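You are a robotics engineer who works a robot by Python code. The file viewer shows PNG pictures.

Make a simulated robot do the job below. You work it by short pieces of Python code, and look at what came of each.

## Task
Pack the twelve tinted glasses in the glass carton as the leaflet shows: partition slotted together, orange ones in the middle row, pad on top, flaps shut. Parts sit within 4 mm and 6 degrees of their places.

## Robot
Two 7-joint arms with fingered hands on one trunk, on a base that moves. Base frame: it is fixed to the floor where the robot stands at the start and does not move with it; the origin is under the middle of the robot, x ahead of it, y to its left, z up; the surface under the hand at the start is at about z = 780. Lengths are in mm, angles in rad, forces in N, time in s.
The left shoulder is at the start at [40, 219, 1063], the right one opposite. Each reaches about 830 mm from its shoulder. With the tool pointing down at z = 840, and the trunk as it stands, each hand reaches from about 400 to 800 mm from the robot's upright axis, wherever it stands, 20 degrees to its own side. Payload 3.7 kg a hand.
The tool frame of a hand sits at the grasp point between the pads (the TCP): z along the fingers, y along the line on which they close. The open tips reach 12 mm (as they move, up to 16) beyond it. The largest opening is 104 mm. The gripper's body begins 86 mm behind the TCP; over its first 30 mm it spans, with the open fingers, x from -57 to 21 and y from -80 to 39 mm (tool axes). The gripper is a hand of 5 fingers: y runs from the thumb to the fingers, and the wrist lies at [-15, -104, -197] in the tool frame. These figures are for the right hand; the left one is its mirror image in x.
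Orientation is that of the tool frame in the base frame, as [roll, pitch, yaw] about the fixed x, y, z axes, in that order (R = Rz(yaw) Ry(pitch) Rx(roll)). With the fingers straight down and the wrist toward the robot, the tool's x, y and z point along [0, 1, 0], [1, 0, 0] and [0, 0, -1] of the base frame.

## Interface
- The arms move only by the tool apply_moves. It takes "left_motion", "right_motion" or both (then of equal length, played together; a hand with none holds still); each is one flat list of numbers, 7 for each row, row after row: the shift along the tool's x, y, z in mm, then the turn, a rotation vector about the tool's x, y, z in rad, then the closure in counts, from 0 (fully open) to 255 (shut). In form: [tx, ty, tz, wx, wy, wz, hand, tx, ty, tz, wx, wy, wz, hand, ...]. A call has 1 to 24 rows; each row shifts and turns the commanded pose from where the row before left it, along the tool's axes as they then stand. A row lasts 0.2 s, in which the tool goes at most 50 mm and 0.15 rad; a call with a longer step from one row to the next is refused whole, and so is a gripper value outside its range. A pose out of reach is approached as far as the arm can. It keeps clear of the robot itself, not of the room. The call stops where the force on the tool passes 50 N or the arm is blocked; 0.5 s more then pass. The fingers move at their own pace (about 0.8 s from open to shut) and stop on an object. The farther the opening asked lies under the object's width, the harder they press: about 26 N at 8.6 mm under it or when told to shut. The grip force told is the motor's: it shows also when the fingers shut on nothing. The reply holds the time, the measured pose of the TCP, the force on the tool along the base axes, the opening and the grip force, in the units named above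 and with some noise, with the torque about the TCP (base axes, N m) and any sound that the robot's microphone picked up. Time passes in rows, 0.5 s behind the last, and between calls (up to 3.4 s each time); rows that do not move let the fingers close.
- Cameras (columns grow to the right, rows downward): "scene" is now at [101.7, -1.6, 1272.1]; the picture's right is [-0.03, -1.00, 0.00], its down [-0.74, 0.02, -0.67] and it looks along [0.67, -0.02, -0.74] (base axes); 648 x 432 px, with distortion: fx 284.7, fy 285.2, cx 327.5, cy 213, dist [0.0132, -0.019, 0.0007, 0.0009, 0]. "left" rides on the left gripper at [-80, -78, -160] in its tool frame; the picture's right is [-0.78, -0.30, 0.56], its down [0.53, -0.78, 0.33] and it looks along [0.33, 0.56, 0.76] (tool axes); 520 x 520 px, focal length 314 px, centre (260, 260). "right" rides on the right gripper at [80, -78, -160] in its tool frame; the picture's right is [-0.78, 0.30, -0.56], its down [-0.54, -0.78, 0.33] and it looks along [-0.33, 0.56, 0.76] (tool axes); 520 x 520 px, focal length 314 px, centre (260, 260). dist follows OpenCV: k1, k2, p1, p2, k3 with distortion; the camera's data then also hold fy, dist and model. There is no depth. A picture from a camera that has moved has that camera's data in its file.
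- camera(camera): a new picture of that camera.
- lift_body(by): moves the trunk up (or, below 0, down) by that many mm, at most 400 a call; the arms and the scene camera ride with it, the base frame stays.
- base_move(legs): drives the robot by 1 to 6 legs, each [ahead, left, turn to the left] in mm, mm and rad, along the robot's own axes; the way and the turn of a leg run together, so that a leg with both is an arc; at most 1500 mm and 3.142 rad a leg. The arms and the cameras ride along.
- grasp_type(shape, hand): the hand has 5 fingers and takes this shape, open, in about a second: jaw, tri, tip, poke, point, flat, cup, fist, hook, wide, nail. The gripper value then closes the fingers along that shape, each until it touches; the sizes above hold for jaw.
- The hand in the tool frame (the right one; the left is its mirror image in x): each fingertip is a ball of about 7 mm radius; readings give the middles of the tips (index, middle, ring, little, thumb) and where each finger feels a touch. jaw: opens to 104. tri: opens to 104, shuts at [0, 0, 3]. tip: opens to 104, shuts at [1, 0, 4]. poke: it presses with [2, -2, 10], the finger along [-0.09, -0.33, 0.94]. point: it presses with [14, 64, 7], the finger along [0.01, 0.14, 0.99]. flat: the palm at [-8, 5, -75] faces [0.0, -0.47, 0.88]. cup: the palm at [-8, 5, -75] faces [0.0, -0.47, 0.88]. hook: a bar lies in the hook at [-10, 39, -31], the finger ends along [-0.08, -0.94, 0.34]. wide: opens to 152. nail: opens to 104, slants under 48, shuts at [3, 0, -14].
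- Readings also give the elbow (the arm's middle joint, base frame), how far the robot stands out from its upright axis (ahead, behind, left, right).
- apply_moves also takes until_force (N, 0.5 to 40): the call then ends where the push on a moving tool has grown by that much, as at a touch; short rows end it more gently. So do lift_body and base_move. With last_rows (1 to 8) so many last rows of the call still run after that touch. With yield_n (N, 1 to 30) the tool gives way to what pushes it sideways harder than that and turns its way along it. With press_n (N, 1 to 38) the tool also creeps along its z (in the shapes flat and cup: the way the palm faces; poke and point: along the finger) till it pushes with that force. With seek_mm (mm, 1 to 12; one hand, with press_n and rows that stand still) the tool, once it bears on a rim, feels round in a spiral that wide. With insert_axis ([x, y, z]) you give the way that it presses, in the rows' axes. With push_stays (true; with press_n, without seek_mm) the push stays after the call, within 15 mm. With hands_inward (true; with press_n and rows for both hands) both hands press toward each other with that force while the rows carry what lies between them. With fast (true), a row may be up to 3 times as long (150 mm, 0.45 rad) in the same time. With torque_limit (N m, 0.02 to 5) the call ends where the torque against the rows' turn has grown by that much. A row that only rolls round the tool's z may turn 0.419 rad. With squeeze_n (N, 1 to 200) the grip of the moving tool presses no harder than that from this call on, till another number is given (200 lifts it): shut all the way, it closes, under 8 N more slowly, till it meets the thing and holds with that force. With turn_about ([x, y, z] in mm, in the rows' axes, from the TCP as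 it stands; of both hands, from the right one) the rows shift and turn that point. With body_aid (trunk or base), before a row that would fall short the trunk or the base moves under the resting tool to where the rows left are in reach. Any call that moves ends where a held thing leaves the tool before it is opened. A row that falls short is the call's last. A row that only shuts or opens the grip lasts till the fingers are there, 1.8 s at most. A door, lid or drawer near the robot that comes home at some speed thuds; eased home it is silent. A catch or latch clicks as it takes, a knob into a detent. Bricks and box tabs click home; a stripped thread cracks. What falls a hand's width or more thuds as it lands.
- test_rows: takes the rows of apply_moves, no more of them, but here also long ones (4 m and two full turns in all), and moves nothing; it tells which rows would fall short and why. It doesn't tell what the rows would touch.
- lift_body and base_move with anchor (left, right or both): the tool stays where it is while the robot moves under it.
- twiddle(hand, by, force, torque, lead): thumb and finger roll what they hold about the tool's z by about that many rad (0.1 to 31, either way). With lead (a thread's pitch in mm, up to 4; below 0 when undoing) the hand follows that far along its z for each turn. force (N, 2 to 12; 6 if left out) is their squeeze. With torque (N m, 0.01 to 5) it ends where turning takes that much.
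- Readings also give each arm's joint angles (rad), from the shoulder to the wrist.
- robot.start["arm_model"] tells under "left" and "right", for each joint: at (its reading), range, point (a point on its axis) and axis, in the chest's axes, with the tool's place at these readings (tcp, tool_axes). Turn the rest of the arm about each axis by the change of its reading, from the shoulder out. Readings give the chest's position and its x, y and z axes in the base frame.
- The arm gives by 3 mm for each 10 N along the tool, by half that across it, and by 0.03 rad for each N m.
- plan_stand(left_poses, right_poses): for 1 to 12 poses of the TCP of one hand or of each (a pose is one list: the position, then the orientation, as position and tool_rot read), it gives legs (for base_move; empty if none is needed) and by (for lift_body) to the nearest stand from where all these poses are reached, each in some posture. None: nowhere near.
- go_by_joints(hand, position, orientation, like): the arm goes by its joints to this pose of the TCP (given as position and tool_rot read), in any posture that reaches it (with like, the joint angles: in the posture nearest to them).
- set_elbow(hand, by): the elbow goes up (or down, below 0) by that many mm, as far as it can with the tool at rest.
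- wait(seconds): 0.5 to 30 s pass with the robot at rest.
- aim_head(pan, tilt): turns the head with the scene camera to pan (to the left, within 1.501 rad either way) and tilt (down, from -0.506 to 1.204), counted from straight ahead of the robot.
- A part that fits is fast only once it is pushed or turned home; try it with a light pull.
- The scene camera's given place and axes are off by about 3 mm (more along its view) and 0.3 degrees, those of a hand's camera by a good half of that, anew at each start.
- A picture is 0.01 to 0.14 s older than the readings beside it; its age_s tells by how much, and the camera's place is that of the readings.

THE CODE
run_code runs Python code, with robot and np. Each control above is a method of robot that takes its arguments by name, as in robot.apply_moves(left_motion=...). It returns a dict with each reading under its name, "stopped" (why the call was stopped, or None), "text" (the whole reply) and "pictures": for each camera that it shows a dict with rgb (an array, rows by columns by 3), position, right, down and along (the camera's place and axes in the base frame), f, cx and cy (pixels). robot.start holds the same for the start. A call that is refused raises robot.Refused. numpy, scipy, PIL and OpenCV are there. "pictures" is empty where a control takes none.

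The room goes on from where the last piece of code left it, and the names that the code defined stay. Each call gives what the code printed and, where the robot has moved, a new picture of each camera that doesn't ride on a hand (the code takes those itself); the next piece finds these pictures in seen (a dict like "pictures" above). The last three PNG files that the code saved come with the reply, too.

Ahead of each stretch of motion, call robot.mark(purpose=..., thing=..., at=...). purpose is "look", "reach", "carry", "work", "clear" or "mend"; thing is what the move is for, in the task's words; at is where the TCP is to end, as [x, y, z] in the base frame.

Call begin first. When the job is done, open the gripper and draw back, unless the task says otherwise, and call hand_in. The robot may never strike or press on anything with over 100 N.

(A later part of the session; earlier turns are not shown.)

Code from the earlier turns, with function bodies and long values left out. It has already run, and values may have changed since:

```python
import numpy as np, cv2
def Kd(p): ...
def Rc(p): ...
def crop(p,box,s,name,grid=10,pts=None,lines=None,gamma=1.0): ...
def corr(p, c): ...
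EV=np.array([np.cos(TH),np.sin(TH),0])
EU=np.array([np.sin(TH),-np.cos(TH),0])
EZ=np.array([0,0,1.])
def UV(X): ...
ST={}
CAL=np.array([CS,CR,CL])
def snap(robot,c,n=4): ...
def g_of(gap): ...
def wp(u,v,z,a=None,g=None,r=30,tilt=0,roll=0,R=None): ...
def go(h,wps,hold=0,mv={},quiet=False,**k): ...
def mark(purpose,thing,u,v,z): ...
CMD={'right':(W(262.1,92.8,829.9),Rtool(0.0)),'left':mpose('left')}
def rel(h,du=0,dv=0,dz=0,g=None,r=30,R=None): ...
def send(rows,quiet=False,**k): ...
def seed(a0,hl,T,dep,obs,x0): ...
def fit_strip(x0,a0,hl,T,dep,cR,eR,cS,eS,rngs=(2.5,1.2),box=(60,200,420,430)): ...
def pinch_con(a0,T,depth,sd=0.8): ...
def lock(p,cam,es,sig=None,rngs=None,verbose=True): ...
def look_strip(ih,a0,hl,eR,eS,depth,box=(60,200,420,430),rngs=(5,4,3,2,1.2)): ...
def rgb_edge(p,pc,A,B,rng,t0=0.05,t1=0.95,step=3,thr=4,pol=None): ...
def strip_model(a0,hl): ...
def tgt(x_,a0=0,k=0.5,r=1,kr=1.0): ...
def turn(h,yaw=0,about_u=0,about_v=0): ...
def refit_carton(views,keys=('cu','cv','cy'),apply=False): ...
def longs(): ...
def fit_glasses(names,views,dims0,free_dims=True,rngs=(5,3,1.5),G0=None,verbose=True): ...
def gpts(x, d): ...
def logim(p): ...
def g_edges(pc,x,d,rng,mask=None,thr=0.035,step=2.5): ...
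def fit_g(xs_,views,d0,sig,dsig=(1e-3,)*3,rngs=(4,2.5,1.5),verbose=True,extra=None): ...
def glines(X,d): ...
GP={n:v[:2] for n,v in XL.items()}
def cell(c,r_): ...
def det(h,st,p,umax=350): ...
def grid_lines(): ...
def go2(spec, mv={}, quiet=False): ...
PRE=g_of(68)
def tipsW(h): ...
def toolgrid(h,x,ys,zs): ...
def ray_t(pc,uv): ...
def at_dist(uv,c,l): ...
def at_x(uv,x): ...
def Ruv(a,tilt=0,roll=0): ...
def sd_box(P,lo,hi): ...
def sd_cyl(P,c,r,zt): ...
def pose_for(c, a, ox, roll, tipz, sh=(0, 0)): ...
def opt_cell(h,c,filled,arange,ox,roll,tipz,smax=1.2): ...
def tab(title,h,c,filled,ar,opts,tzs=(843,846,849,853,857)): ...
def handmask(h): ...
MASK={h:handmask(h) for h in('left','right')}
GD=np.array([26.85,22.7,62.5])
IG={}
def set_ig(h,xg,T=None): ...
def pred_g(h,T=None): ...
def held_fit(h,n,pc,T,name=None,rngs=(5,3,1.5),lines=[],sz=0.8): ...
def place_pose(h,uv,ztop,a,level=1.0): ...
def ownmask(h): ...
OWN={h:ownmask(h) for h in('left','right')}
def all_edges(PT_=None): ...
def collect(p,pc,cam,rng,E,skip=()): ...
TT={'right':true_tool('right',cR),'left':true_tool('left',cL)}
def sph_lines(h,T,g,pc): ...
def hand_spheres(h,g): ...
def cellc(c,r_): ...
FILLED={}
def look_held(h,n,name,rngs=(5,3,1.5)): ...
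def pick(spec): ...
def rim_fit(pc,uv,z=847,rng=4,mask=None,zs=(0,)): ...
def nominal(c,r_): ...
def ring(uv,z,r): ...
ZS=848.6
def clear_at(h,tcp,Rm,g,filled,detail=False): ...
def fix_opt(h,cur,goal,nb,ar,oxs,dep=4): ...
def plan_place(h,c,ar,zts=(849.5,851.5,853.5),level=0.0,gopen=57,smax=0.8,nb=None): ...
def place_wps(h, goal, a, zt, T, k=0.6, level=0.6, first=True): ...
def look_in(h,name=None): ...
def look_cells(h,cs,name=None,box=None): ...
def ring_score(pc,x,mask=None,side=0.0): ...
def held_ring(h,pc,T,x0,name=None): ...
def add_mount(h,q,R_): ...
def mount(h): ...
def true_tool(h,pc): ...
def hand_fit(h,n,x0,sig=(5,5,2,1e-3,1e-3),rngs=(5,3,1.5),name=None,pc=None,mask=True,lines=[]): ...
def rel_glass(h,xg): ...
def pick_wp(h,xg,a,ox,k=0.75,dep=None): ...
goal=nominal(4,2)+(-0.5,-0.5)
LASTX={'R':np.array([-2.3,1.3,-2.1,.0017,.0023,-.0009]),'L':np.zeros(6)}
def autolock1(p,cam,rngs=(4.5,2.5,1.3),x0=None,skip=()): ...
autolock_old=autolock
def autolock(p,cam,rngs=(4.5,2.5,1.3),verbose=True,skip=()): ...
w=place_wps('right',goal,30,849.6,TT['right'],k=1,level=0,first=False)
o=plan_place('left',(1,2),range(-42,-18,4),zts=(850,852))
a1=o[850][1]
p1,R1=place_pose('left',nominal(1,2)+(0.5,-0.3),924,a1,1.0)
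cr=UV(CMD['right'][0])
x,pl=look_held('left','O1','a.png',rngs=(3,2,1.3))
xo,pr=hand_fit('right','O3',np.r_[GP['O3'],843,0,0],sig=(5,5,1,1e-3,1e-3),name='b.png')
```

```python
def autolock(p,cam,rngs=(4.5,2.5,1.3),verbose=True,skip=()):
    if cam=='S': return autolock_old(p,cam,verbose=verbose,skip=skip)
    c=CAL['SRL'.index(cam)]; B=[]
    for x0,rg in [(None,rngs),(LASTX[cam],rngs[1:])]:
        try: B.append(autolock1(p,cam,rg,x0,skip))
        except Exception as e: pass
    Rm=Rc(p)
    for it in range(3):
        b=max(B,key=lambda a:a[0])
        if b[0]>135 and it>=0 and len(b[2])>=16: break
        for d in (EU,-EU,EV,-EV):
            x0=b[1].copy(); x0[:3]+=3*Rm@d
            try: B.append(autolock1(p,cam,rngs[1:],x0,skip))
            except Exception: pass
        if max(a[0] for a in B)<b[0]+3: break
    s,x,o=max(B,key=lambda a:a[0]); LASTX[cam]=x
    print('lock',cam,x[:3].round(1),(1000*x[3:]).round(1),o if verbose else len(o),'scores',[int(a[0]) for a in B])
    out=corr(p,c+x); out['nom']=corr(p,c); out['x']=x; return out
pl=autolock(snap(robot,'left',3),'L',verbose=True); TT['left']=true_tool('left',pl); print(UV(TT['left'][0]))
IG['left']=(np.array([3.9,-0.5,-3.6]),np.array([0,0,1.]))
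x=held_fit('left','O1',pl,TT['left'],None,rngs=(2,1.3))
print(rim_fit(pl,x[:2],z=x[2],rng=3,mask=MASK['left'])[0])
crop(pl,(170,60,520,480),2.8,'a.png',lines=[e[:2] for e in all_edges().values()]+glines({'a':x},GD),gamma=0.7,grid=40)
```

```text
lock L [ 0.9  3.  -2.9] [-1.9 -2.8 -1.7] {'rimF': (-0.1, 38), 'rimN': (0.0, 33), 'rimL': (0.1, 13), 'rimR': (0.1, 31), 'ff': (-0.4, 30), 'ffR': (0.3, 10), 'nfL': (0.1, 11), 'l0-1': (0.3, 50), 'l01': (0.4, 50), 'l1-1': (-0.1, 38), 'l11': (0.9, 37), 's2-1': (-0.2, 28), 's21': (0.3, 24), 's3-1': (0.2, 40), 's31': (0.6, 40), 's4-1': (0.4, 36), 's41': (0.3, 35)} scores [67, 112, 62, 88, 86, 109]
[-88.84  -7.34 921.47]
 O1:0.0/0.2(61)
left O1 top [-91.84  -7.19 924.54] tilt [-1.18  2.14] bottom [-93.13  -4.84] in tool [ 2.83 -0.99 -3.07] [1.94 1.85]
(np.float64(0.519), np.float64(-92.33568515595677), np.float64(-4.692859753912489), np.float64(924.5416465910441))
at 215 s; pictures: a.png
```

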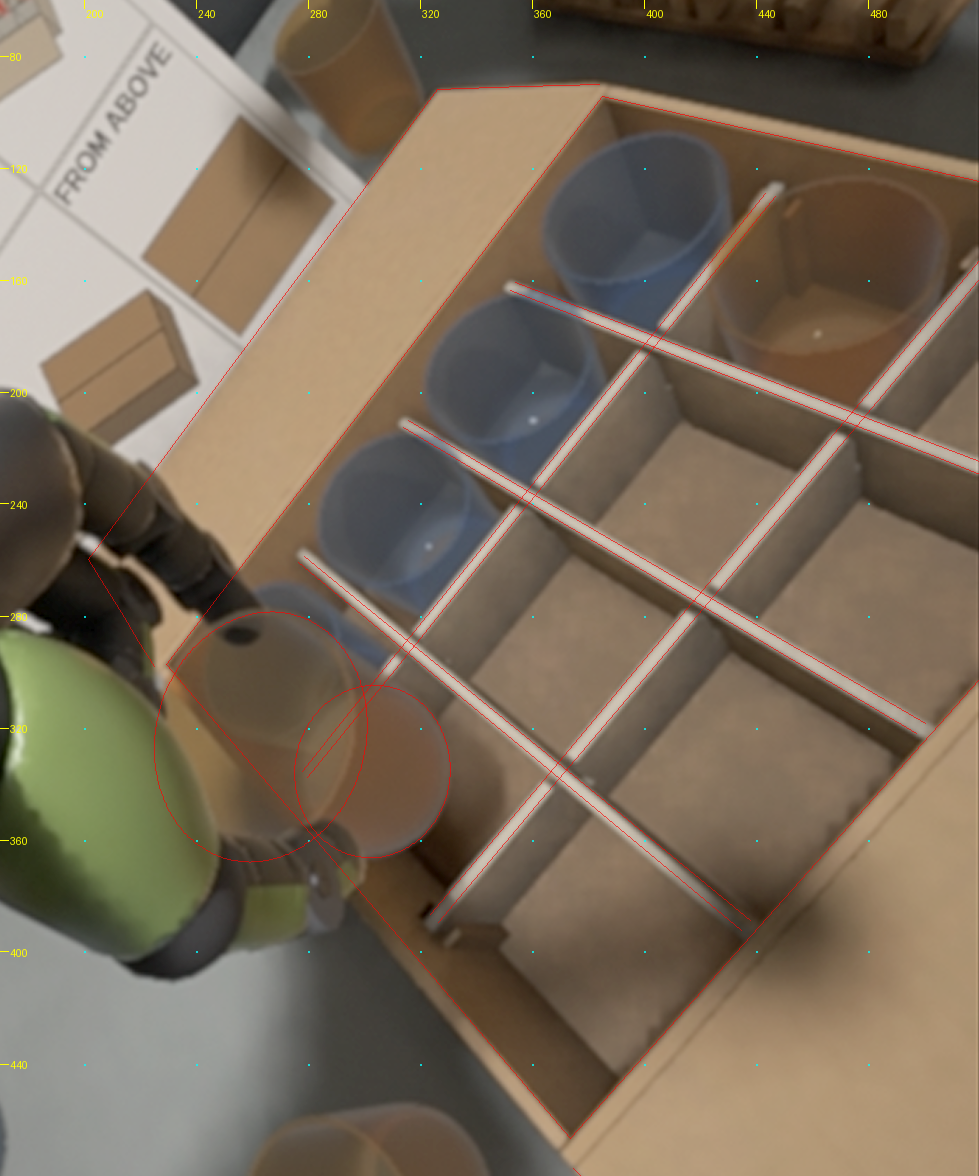

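```python
IG['left']=(np.array([3.3,-0.3,-4.0]),np.array([0.016,0.010,1.]))
goal=nominal(1,2)+(0.3,-0.3); aL=-25
w=place_wps('left',goal,aL,860,TT['left'],k=0.9)
t=pick_wp('right',np.r_[xo[:2],842.5],10,0)
mark('carry','orange glass',goal[0],goal[1],857)
r=go2({'left':(w,dict(vmax=5,acc=3,vend=3,wmax=0.03)),'right':([dict(p=t[0]+18*EZ,R=t[1],r=8),dict(p=t[0],R=t[1])],dict(vmax=5,acc=3,vend=2,wmax=0.03))},mv=dict(until_force=2.5))
ig0=IG['left']; x,pl=look_in('left','a.png'); print(IG['left'])
xo,pr=hand_fit('right','O3',xo,sig=(5,5,0.7,1e-3,1e-3),name='b.png')
```

```text
rows 15
stopped:  | t 218.7
  left uv [-89.33  -4.98 855.3 ] err [-1.47 -1.86 -0.04] mrad [-4.17  3.82  2.45] F [-0.26 -0.25 -1.  ] gap 44.1 ff 8.3 elb [-437. -127. 1064.]
  right uv [123.51 245.86 840.9 ] err [-0.87 -0.7  -0.53] mrad [-4.06  2.33  1.06] F [-0.17 -0.27  1.1 ] gap 68.7 ff 0.0 elb [ 143. -148. 1029.]
  >> left_touch: [[-0.7, 23.9, 3.8], -, -, -, [-1.2, -25.4, 2.1]]
lock L [ 0.9  2.6 -2. ] [ 0.7 -2.3 -1.5] 17 scores [60, 102, 97, 66, 66, 95]
left true [-89.01  -7.38 855.42] cmd [-87.86  -3.13 855.34] glass [-92.14  -6.22 859.4   -0.36   0.43] rim [  0.59 -92.64  -4.97 859.4 ]
(array([ 3.79,  0.16, -4.01]), array([0.02, 0.01, 1.  ]))
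 O3:-0.1/0.2(82)
right O3 [124.93 246.45 842.91  -0.     0.  ] in tool [-1.41 -0.73 -2.75] cam-tool minus read [-0.1   1.05 -0.74]
at 219 s; pictures: scene, a.png, b.png
```

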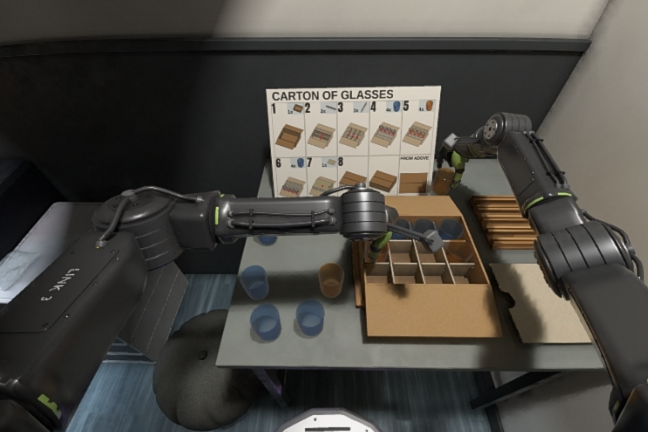

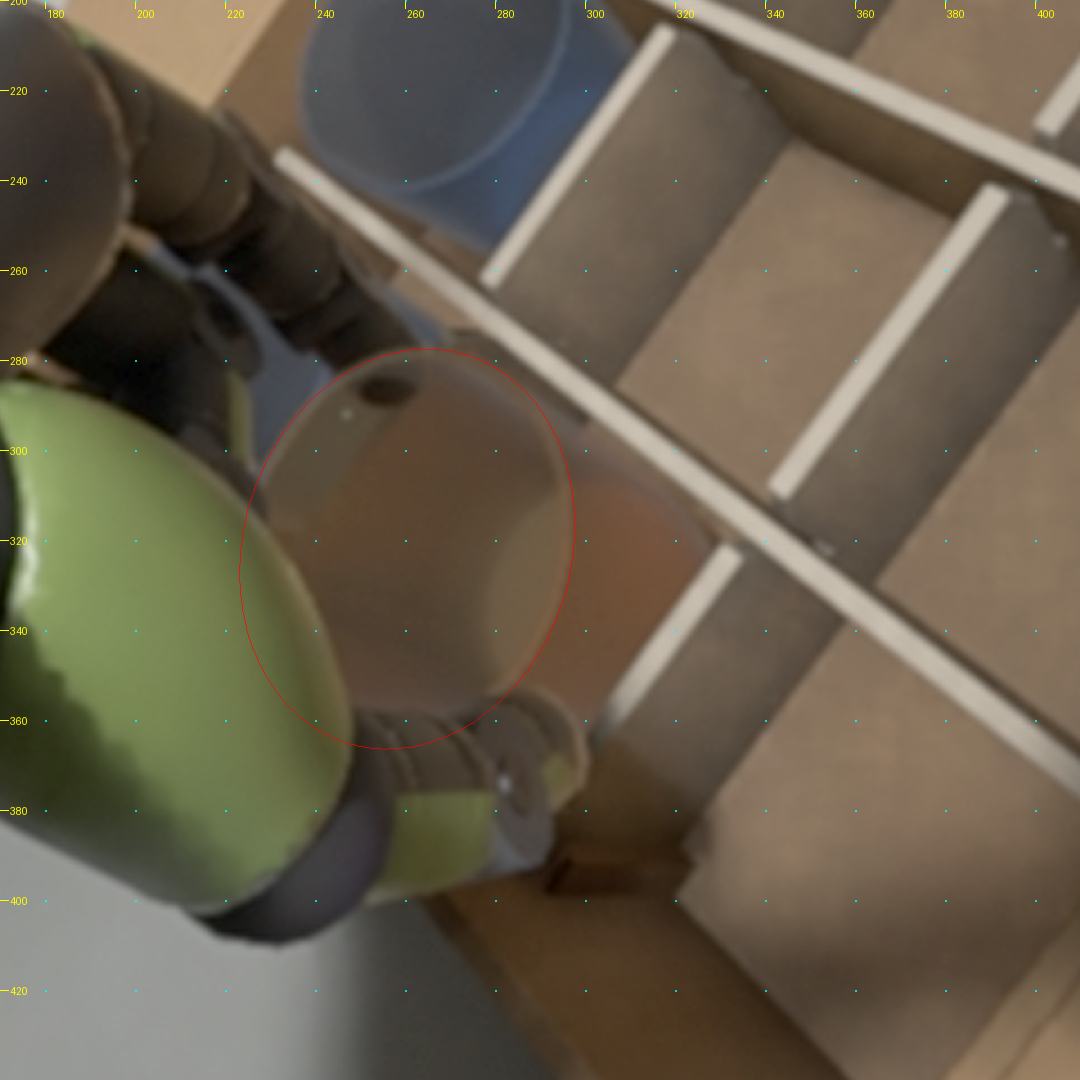

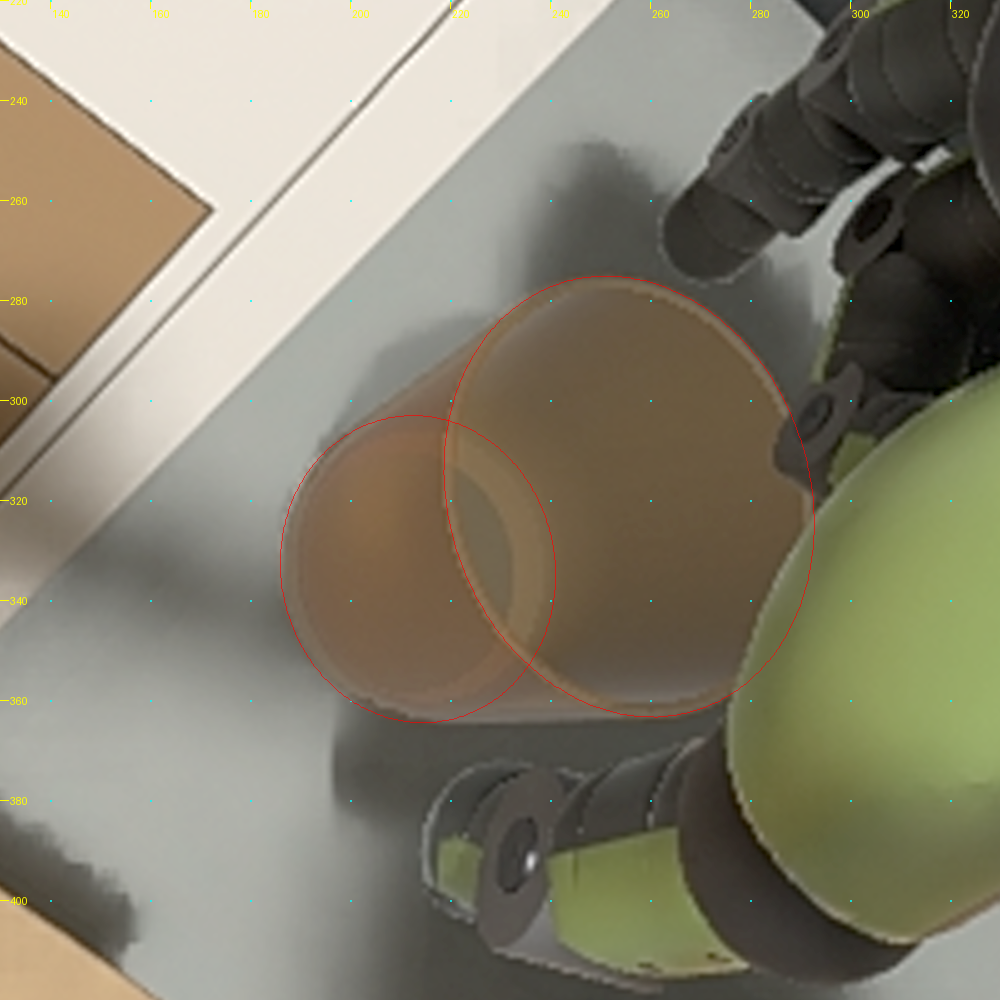

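```python
w=place_wps('left',goal,aL,850.6,TT['left'],k=1,level=0,first=False)
mark('carry','orange glass',goal[0],goal[1],847)
r=go('left',w,mv=dict(until_force=2),vmax=3,acc=2,vend=1.5,wmax=0.03)
x,pl=look_in('left')
ok=(not r['stopped']) and np.hypot(*(x[:2]-nominal(1,2)))<2.2 and x[2]<852.2
print(ok)
if ok:
    mark('clear','orange glass',*UV(CMD['left'][0]))
    r=send({'left':[0,0,0,0,0,0,g_of(54)],'right':[0,0,0,0,0,0,255.]},squeeze_n=8)
    xo,pr=hand_fit('right','O3',xo,sig=(5,5,0.7,1e-3,1e-3)); set_ig('right',xo,TT['right'])
    held_fit('right','O3',pr,TT['right'],'b.png',rngs=(2.5,1.5)); IG['right']=(IG['right'][0],IG['right'][1]*0.3+np.array([0,0,0.7]))
    FILLED[(1,2)]=x[:2].copy()
```

```text
stopped:  | t 220.0
  left uv [-88.85  -4.28 846.9 ] err [-0.94 -1.17  0.39] mrad [-6.3   3.55  3.67] F [ 0.46 -0.21 -1.5 ] gap 44.1 ff 7.9 elb [-439. -127. 1058.]
  >> left_touch: [[-0.4, 23.9, 4.1], -, -, -, [-0.2, -26.8, 1.8]]
lock L [ 0.4  2.1 -2.4] [-1.3  0.1  0.2] 16 scores [58, 100, 95, 58, 91, 96]
left true [-89.59  -7.09 846.37] cmd [-87.91  -3.11 846.51] glass [-92.97  -5.34 850.37  -0.47   0.87] rim [  0.56 -93.47  -5.09 850.37]
True
stopped:  | t 221.7
  left uv [-88.85  -4.28 847.2 ] err [-0.94 -1.17  0.69] mrad [-6.3   3.55  3.67] F [0.53 0.49 0.2 ] gap 53.9 ff 0.1 elb [-441. -129. 1054.]
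  right uv [123.39 245.79 840.7 ] err [-0.99 -0.78 -0.73] mrad [-4.06  2.33  1.06] F [-0.4   0.92  0.2 ] gap 44.4 ff 8.0 elb [ 143. -148. 1029.]
  >> left_mean force: [0.0, 0.04, -0.01] | right_mean force: [0.13, -0.07, 0.09] | right_touch: [[-0.1, 23.2, 4.0], -, -, -, [-0.5, -27.1, 2.1]]
 O3:0.1/0.3(76)
right O3 [125.22 245.71 842.05  -0.     0.  ] in tool [-1.71 -1.43 -2.01] cam-tool minus read [-0.1   1.03 -0.65]
 O3:-0.0/0.3(77)
right O3 top [125.21 245.26 842.17] tilt [-0.31  0.86] bottom [124.87 246.21] in tool [-1.62 -1.88 -2.13] [-0.08  1.07]
at 222 s; pictures: scene, b.png
```

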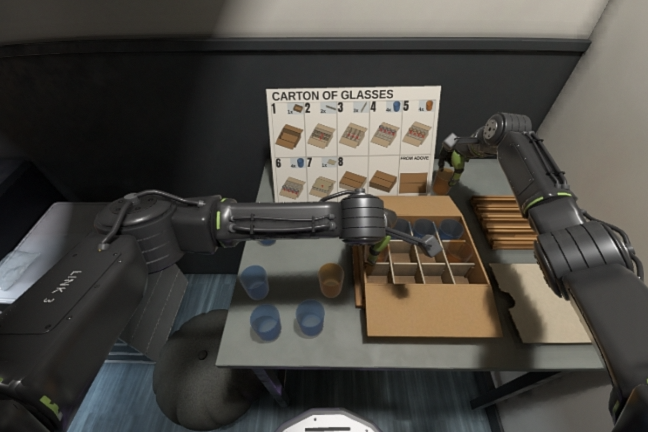

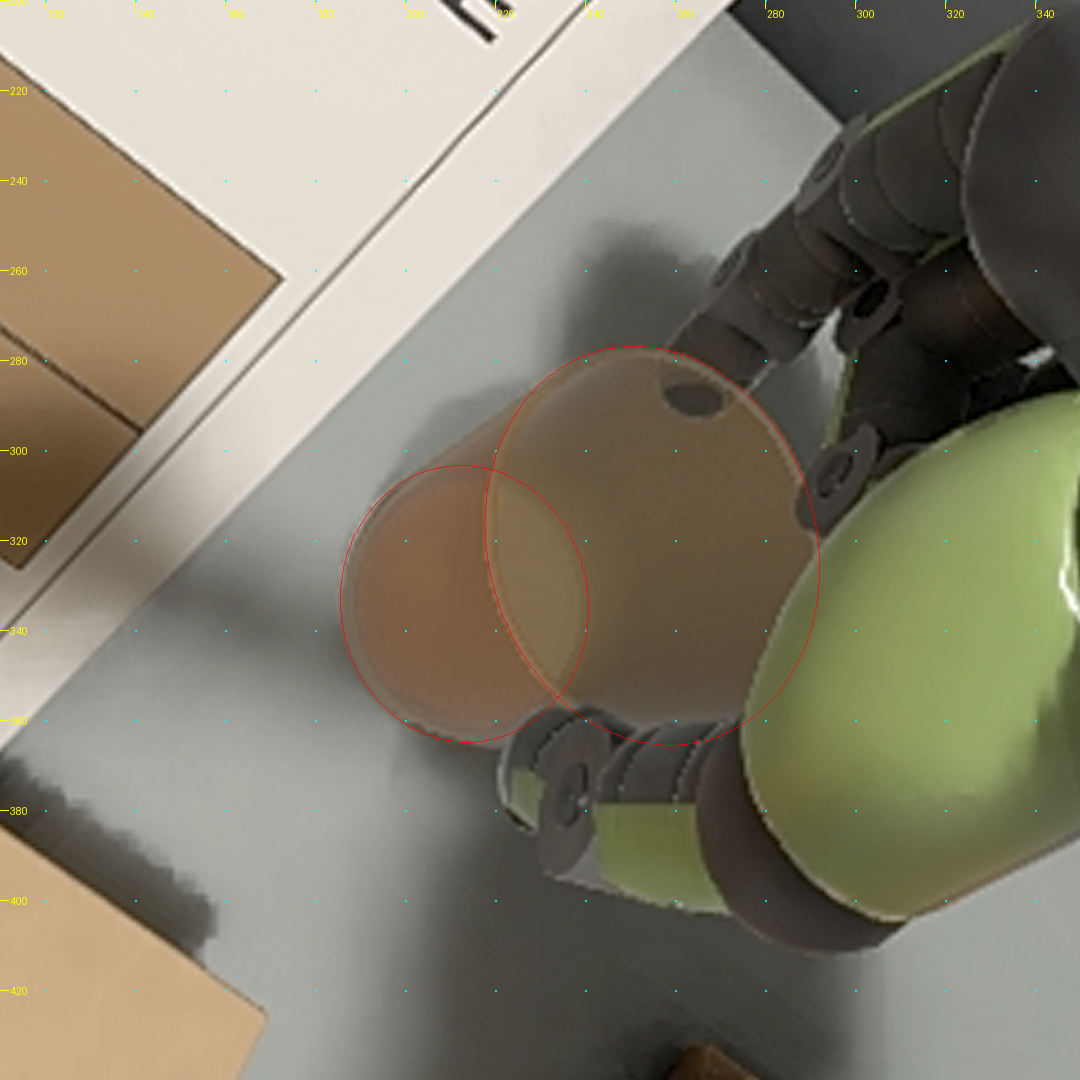

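```python
o=plan_place('right',(3,2),range(33,58,4),zts=(849.5,851.5))
aR=o[849.5][1]
p1,R1=place_pose('right',nominal(3,2)+(2,1.5),924,aR,1.0)
mark('carry','orange glass',*UV(p1))
cr=UV(CMD['right'][0]); cl=UV(CMD['left'][0])
r=go2({'left':([rel('left',dz=26,r=5,g=g_of(54)),wp(cl[0]-35,cl[1]-20,890,r=20,g=PRE),wp(*(GP['O2']+(2,3)),878,a=-45)],dict(vmax=26,wmax=0.08,acc=8)),
       'right':([rel('right',du=4,dv=-14,dz=92,r=30),wp(110,150,936,a=20,r=40),dict(p=p1+8*EZ+14*EU+25*EV,r=20),dict(p=p1,R=R1)],dict(vmax=34,wmax=0.10,acc=9))})
x,pr=look_held('right','O3','b.png',rngs=(2.5,1.5,1.2))
xo,pl=hand_fit('left','O2',np.r_[GP['O2'],843,0,0],sig=(5,5,1,1e-3,1e-3),name='a.png')
print(rim_fit(pr,FILLED[(1,2)],z=ZS,mask=OWN['right'])[0],nominal(1,2))
```

```text
right (3, 2) 849.5 3.1 45 (0.8, 0) {'wall': [55.9, 51.0], 'part': [3.5, 3.4], 'nb': [9.5, 8.4]} {'wall': [54.2, 47.5], 'part': [1.7, 1.7], 'nb': [8.4, 7.6]}
right (3, 2) 851.5 5.0 45 (0.8, 0) {'wall': [56.3, 51.3], 'part': [5.2, 5.2], 'nb': [9.5, 8.9]} {'wall': [54.4, 47.8], 'part': [3.7, 3.7], 'nb': [8.4, 7.8]}
rows 17
stopped:  | t 225.6
  left uv [-188.43  -62.23  878.2 ] err [-0.44 -1.25  0.2 ] mrad [-4.66 -0.99 -1.02] F [0.55 0.59 0.4 ] gap 67.5 ff 0.1 elb [-567. -164. 1088.]
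  right uv [ 25.09  -3.45 923.5 ] err [ 0.19 -0.84  1.64] mrad [ 1.72  5.36 -2.82] F [ 0.71 -0.48 -0.4 ] gap 43.5 ff 7.4 elb [ 259. -278.  983.]
  >> right_touch: [[-0.8, 22.9, 4.6], -, -, -, [0.2, -27.3, 2.8]]
lock R [-3.   0.9 -2.6] [ 2.3  2.  -0.7] 17 scores [83, 127, 88, 48, 83, 88]
right true [ 22.21  -5.8  922.58] cmd [ 24.9   -2.61 921.86]
 O3:-0.0/0.2(70)
right O3 top [ 24.56  -5.53 924.68] tilt [0.09 1.27] bottom [24.66 -4.14] in tool [-1.85 -1.47 -2.1 ] [-1.11  0.7 ]
 O2:0.1/0.3(94)
left O2 [-189.02  -63.62  842.29    0.      0.  ] in tool [-1.02 -0.9  36.36] cam-tool minus read [-0.7   0.18  0.44]
(np.float64(0.439), np.float64(-91.46684536825317), np.float64(-6.463173084436395), 848.6) [-93.23  -4.52]
at 226 s; pictures: scene, b.png, a.png
```

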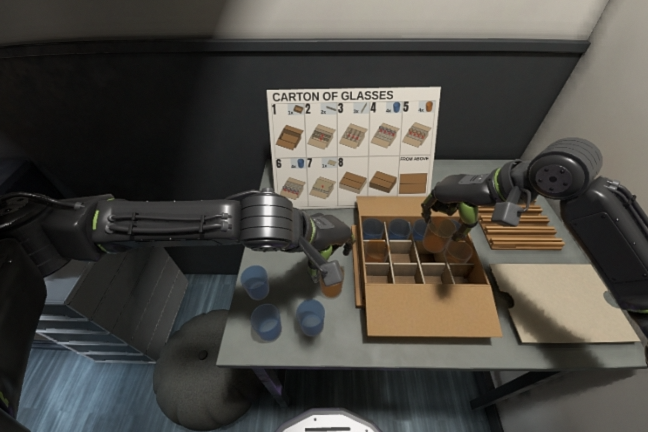

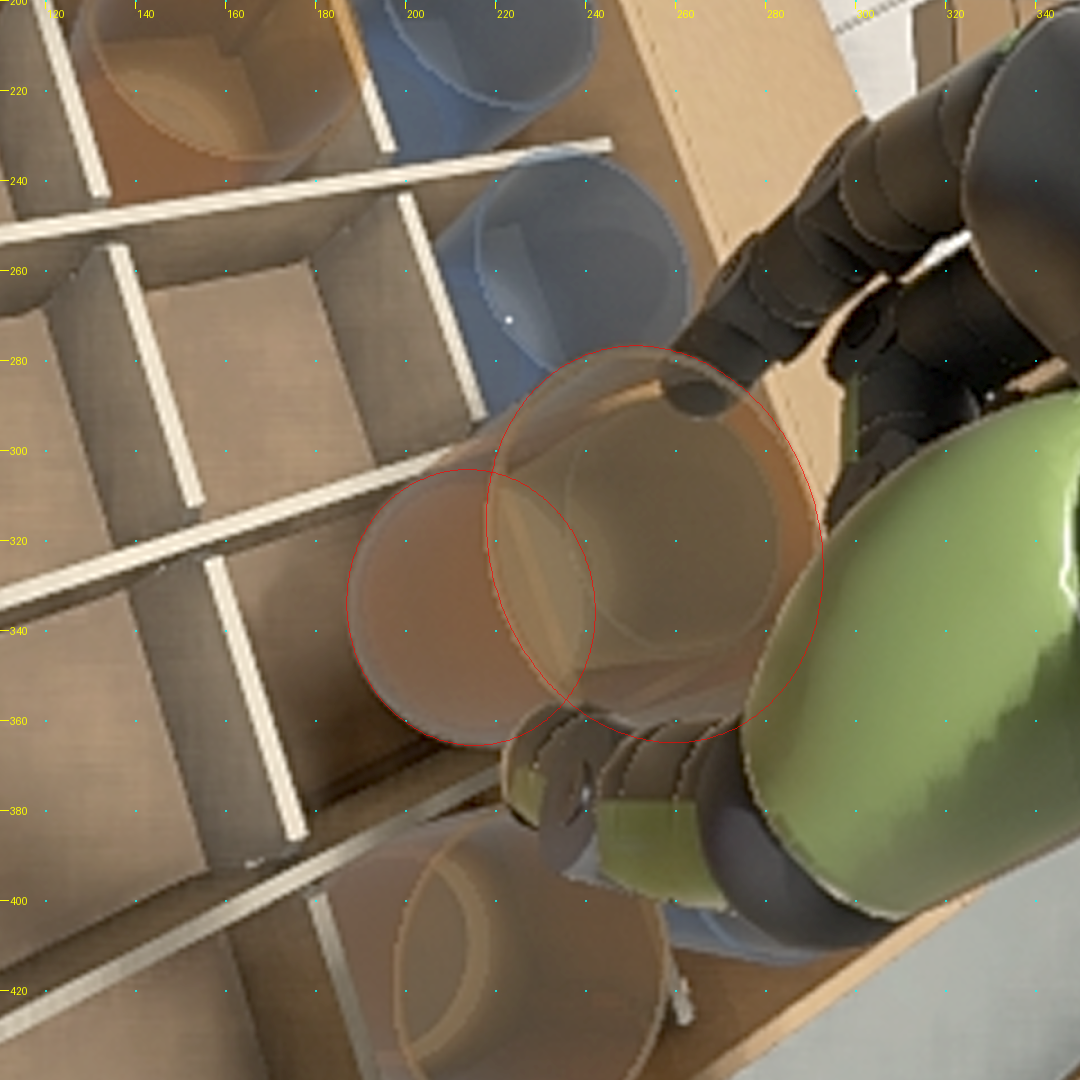

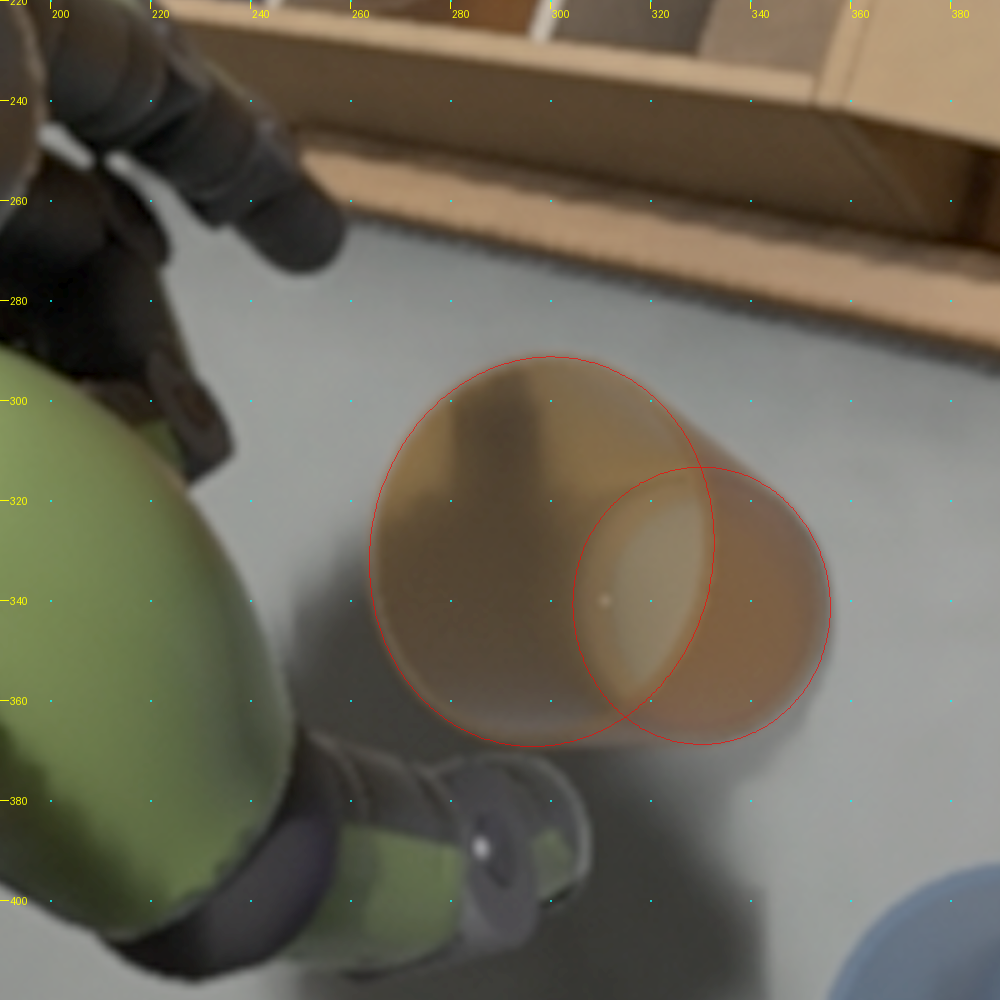

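```python
FILLED[(1,2)]=np.array([-92.3,-5.8])
goal=nominal(3,2)+(0.3,0)
w=place_wps('right',goal,aR,858,TT['right'],k=0.9)
t=pick_wp('left',np.r_[xo[:2],842.7],-45,0.5)
mark('carry','orange glass',goal[0],goal[1],856)
r=go2({'right':(w,dict(vmax=5,acc=3,vend=3,wmax=0.03)),'left':([dict(p=t[0]+18*EZ,R=t[1],r=8),dict(p=t[0],R=t[1])],dict(vmax=5,acc=3,vend=2,wmax=0.03))},mv=dict(until_force=2.5))
ig0=IG['right']; x,pr=look_in('right','b.png'); print(IG['right'])
xo,pl=hand_fit('left','O2',xo,sig=(5,5,0.7,1e-3,1e-3),name='a.png')
```

```text
rows 15
stopped:  | t 229.1
  right uv [ 23.89  -2.86 856.5 ] err [-1.74 -0.69  1.24] mrad [ 6.   -1.91 -4.4 ] F [ 0.17  0.27 -0.5 ] gap 43.5 ff 8.5 elb [ 255. -302.  963.]
  left uv [-186.64  -62.46  841.3 ] err [ 1.52 -0.34  0.88] mrad [-4.66 -0.99 -1.02] F [-1.51  0.16  0.2 ] gap 67.5 ff 0.0 elb [-562. -167. 1061.]
  >> right_touch: [[-1.3, 22.7, 3.3], -, -, -, [0.4, -26.8, 2.8]]
lock R [-4.1 -0.4 -1.5] [ 2.4  2.8 -1. ] 16 scores [77, 121, 67, 58, 78, 121]
right true [ 22.71  -4.76 855.15] cmd [ 25.64  -2.17 855.26] glass [ 25.04  -4.48 857.27   0.63   0.77] rim [  0.47  24.04  -4.73 857.27]
(array([-1.41, -1.2 , -2.1 ]), array([-0.02,  0.01,  1.  ]))
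 O2:-0.1/0.2(75)
left O2 [-187.92  -63.71  842.66   -0.      0.  ] in tool [ 0.31 -1.39 -1.35] cam-tool minus read [-0.07 -0.5   0.  ]
at 229 s; pictures: scene, b.png, a.png
```

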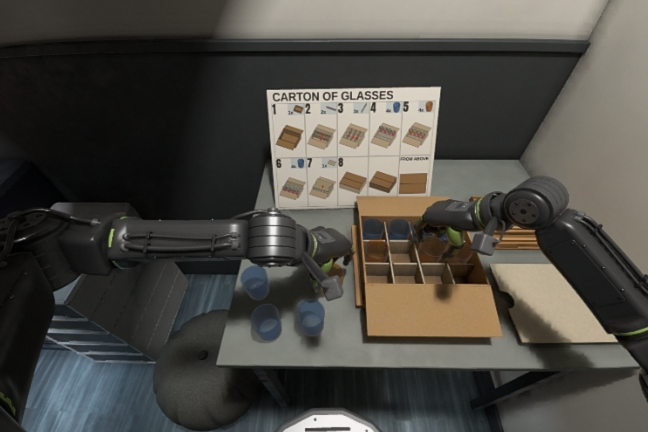

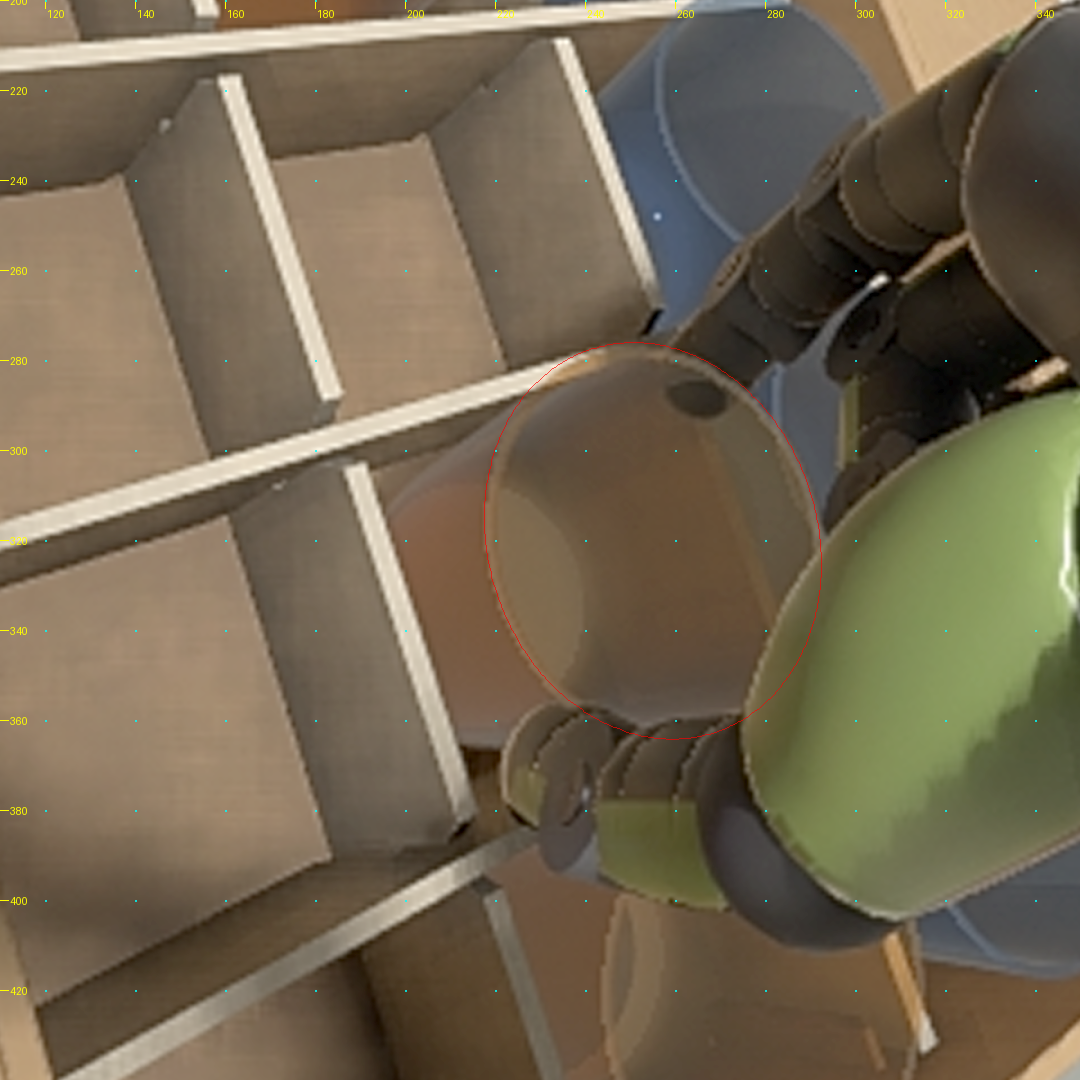

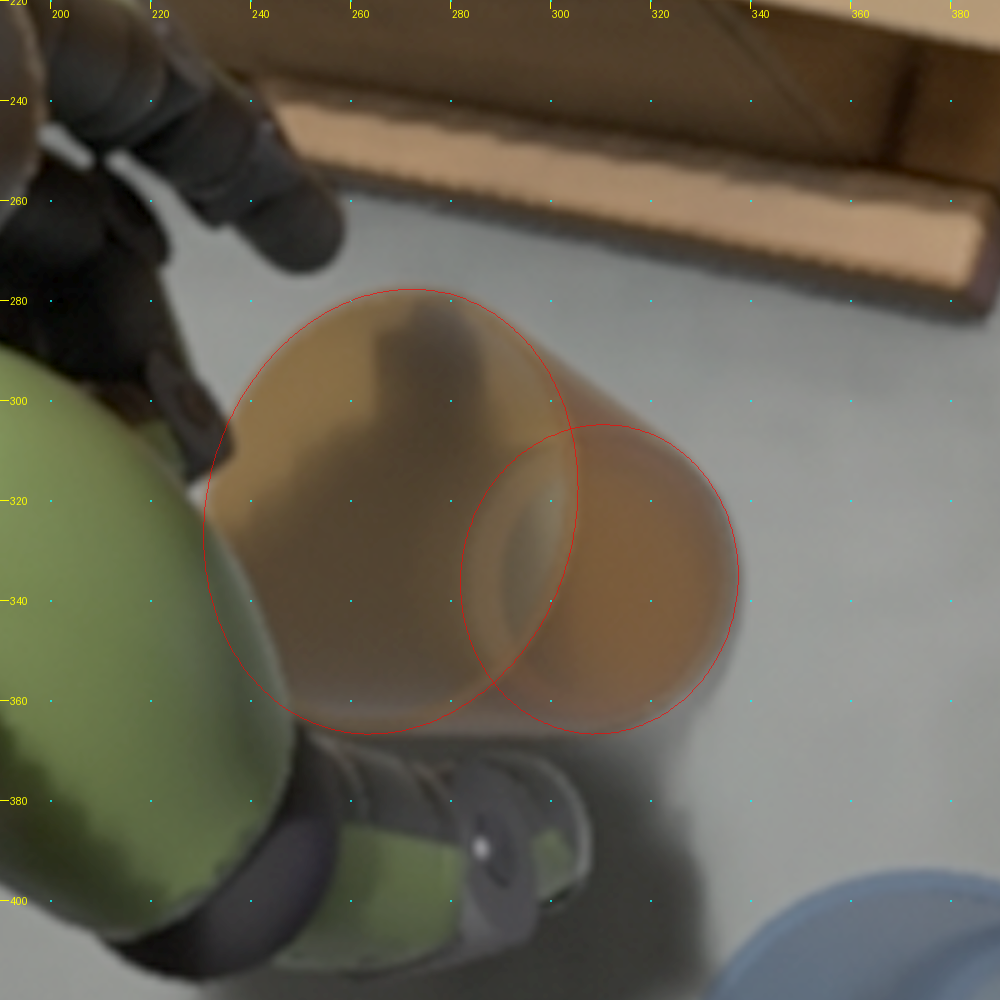

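```python
def finish(h,c,a,goal,zt,other=None,gap=56,zmax=852.2,tol=2.2,thing='orange glass',png=None,trim=None):
    w=place_wps(h,goal,a,zt,TT[h],k=1,level=0,first=False)
    mark('carry',thing,goal[0],goal[1],zt-3)
    sp={h:(w,dict(vmax=3,acc=2,vend=1.5,wmax=0.03))}
    if trim is not None: sp[other[0]]=([rel(other[0],*trim)],dict(vmax=1,acc=1))
    r=go2(sp,mv=dict(until_force=2))
    x,pc=look_in(h,png); b=x[:2]+np.radians(x[3:])*63
    ok=np.hypot(*(b-nominal(*c)))<tol and x[2]<zmax and (not r['stopped'] or x[2]<850)
    print('bottom off',b-nominal(*c),ok)
    if not ok: return False
    release(h,c,b,other,gap,thing); return True
def release(h,c,b,other=None,gap=56,thing='orange glass'):
    mark('clear',thing,*UV(CMD[h][0]))
    rows={h:[0,0,0,0,0,0,g_of(gap)]}
    if other: rows[other[0]]=[0,0,0,0,0,0,255.]
    r=send(rows,squeeze_n=8); FILLED[c]=np.array(b)
    if other:
        o,n,xo=other
        xo,p_=hand_fit(o,n,xo,sig=(5,5,0.7,1e-3,1e-3)); set_ig(o,xo,TT[o])
        held_fit(o,n,p_,TT[o],'b.png' if o=='right' else 'a.png',rngs=(2.5,1.5)); IG[o]=(IG[o][0],IG[o][1]*0.3+np.array([0,0,0.7]))
finish('right',(3,2),aR,goal,849.3,('left','O2',xo),trim=(0,0,-0.6))
```

```text
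rows 4
stopped:  | t 230.2
  right uv [ 25.07  -4.37 847.3 ] err [-1.43 -1.42 -0.  ] mrad [-3.67  0.    2.52] F [-0.46  0.21  0.3 ] gap 43.5 ff 7.6 elb [ 255. -305.  962.]
  left uv [-186.64  -62.46  841.3 ] err [ 1.52 -0.34  1.48] mrad [-4.66 -0.99 -1.02] F [-0.31 -0.44  0.6 ] gap 67.5 ff 0.0 elb [-562. -167. 1061.]
  >> right_touch: [[-0.3, 22.9, 4.0], -, -, -, [0.0, -27.5, 2.5]]
lock R [-2.8  0.  -1.1] [ 1.1  0.4 -1.3] 17 scores [117, 117, 64, 64, 75, 90]
right true [ 22.44  -5.78 847.18] cmd [ 26.5   -2.95 847.3 ] glass [ 24.3   -5.6  849.27   0.05   0.69] rim [  0.52  23.3   -5.6  849.27]
bottom off [-1.52 -0.55] True
stopped:  | t 231.5
  right uv [ 24.95  -4.45 847.5 ] err [-1.55 -1.49  0.2 ] mrad [-2.96 -0.7   4.52] F [-0.63  0.36 -0.8 ] gap 57.4 ff 0.1 elb [ 255. -305.  962.]
  left uv [-186.91  -61.46  841.3 ] err [1.25 0.65 1.48] mrad [-4.66 -0.99 -1.02] F [-0.17  0.56  0.4 ] gap 47.0 ff 7.9 elb [-561. -166. 1065.]
  >> left_mean force: [-0.03, 0.04, -0.16] | left_touch: [[-0.7, 25.5, 4.3], -, -, -, [-2.2, -28.2, 2.3]] | right_mean force: [0.12, 0.09, -0.29]
 O2:-0.1/0.4(75)
left O2 [-188.13  -63.3   843.3    -0.      0.  ] in tool [-0.67 -0.92 -2.42] cam-tool minus read [-1.05 -0.73 -0.43]
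 O2:-0.0/0.3(76)
left O2 top [-187.68  -63.49  843.93] tilt [-0.94  0.11] bottom [-188.71  -63.37] in tool [-1.12 -0.73 -3.05] [ 0.87 -0.26]
at 232 s; pictures: scene, a.png
```

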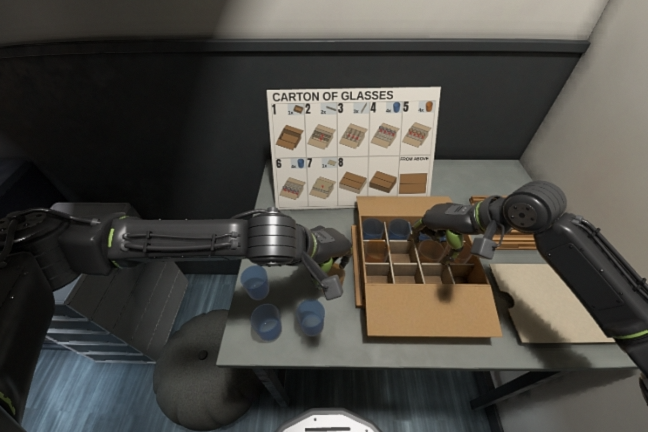

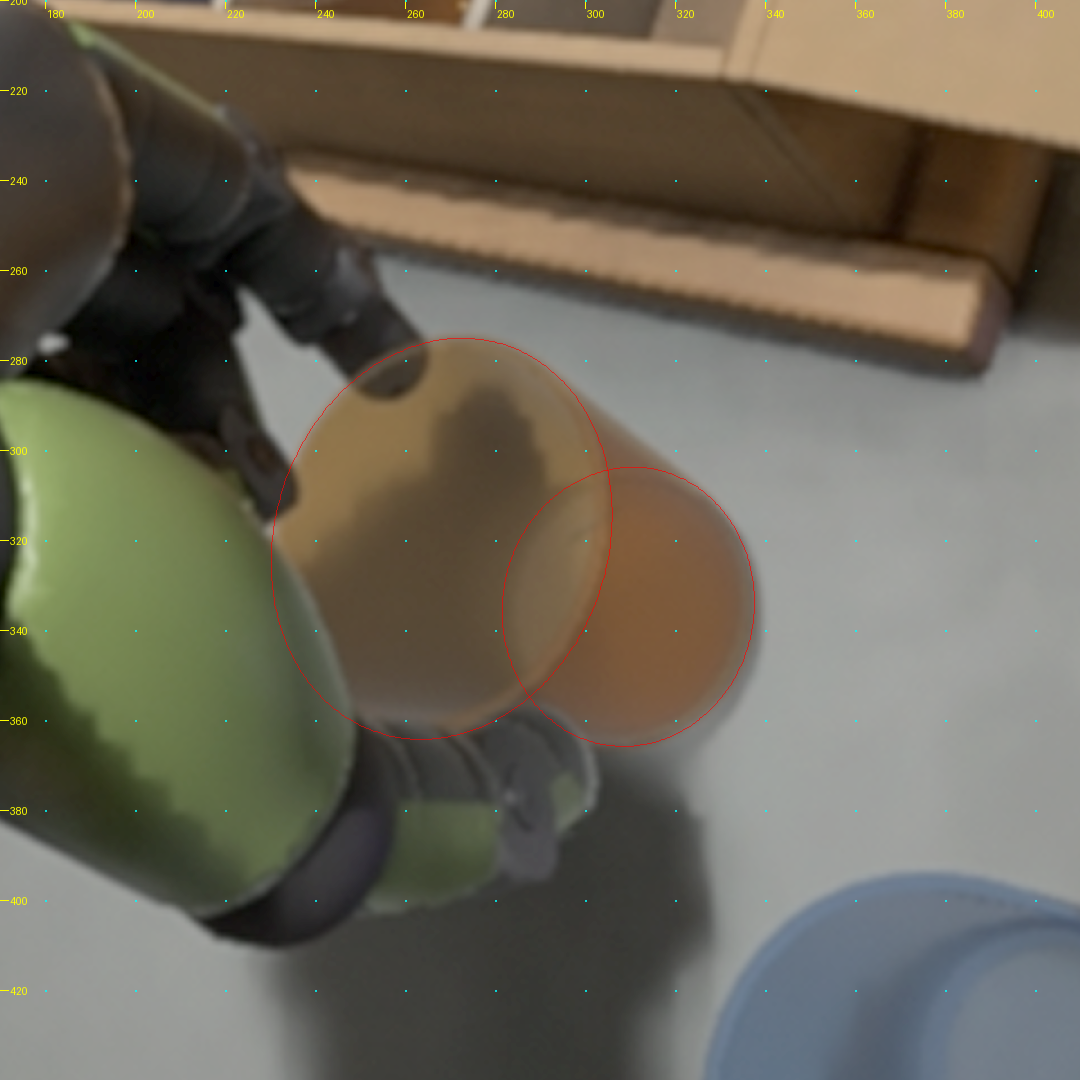

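```python
o=plan_place('left',(2,2),range(-57,-32,4),zts=(849.5,))
aL=o[849.5][1]
p1,R1=place_pose('left',nominal(2,2)+(1.5,3.5),924,aL,1.0)
mark('carry','orange glass',*UV(p1))
cr=UV(CMD['right'][0]); cl=UV(CMD['left'][0])
r=go2({'right':([rel('right',dz=28,r=6,g=g_of(56)),wp(cr[0]+40,cr[1],897,r=25,g=PRE),wp(125,0,905,a=45)],dict(vmax=26,wmax=0.08,acc=8)),
       'left':([rel('left',dz=90,r=28),dict(p=p1+10*EZ-40*EU-15*EV,r=20),dict(p=p1,R=R1)],dict(vmax=32,wmax=0.10,acc=9))})
x,pl=look_held('left','O2','a.png',rngs=(2.5,1.5,1.2))
o,pr=look_cells('right',[(1,2),(3,2),(4,2)],'b.png',box=(20,120,320,420))
```

```text
left (2, 2) 849.5 2.2 -45 (0.8, 0) {'wall': [54.4, 49.6], 'part': [2.9, 2.4], 'nb': [6.6, 5.1]} {'wall': [53.0, 47.3], 'part': [1.1, 0.9], 'nb': [6.3, 4.4]}
rows 11
stopped:  | t 234.2
  right uv [123.03   3.58 905.4 ] err [-1.97  3.58  0.4 ] mrad [-2.42  3.24  8.18] F [-0.17 -0.27  0.  ] gap 68.2 ff 0.0 elb [ 293. -322. 1007.]
  left uv [-33.77   1.11 920.4 ] err [-1.08  0.71 -0.55] mrad [-5.94  1.1  -1.05] F [ 0.75  0.13 -1.1 ] gap 44.7 ff 7.8 elb [-410. -118. 1108.]
  >> left_touch: [[-1.2, 25.0, 4.4], -, -, -, [-1.2, -26.6, 2.6]]
lock L [ 1.8  1.6 -2.9] [-0.2 -1.3  0.2] 16 scores [38, 95, 52, 48, 63, 94]
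left true [-34.77  -1.89 920.69] cmd [-32.69   0.4  920.95]
 O2:0.1/0.2(55)
left O2 top [-34.04  -3.76 922.48] tilt [-0.73  1.76] bottom [-34.84  -1.83] in tool [-1.85 -0.81 -1.78] [2.16 0.85]
lock R [-4.  -0.4 -1.5] [-0.6  2.8  0.2] 17 scores [91, 116, 62, 47, 91, 115]
right true [121.97   0.97 904.12] cmd [125.  -0. 905.]
(1, 2) score 0.597 at [-91.05  -6.3 ] off [ 2.18 -1.78]
(3, 2) score 0.426 at [24.1  -7.34] off [-1.27 -3.05]
(4, 2) score 0.315 at [83.75 -6.25] off [-0.92 -2.08]
at 234 s; pictures: scene, a.png, b.png
```

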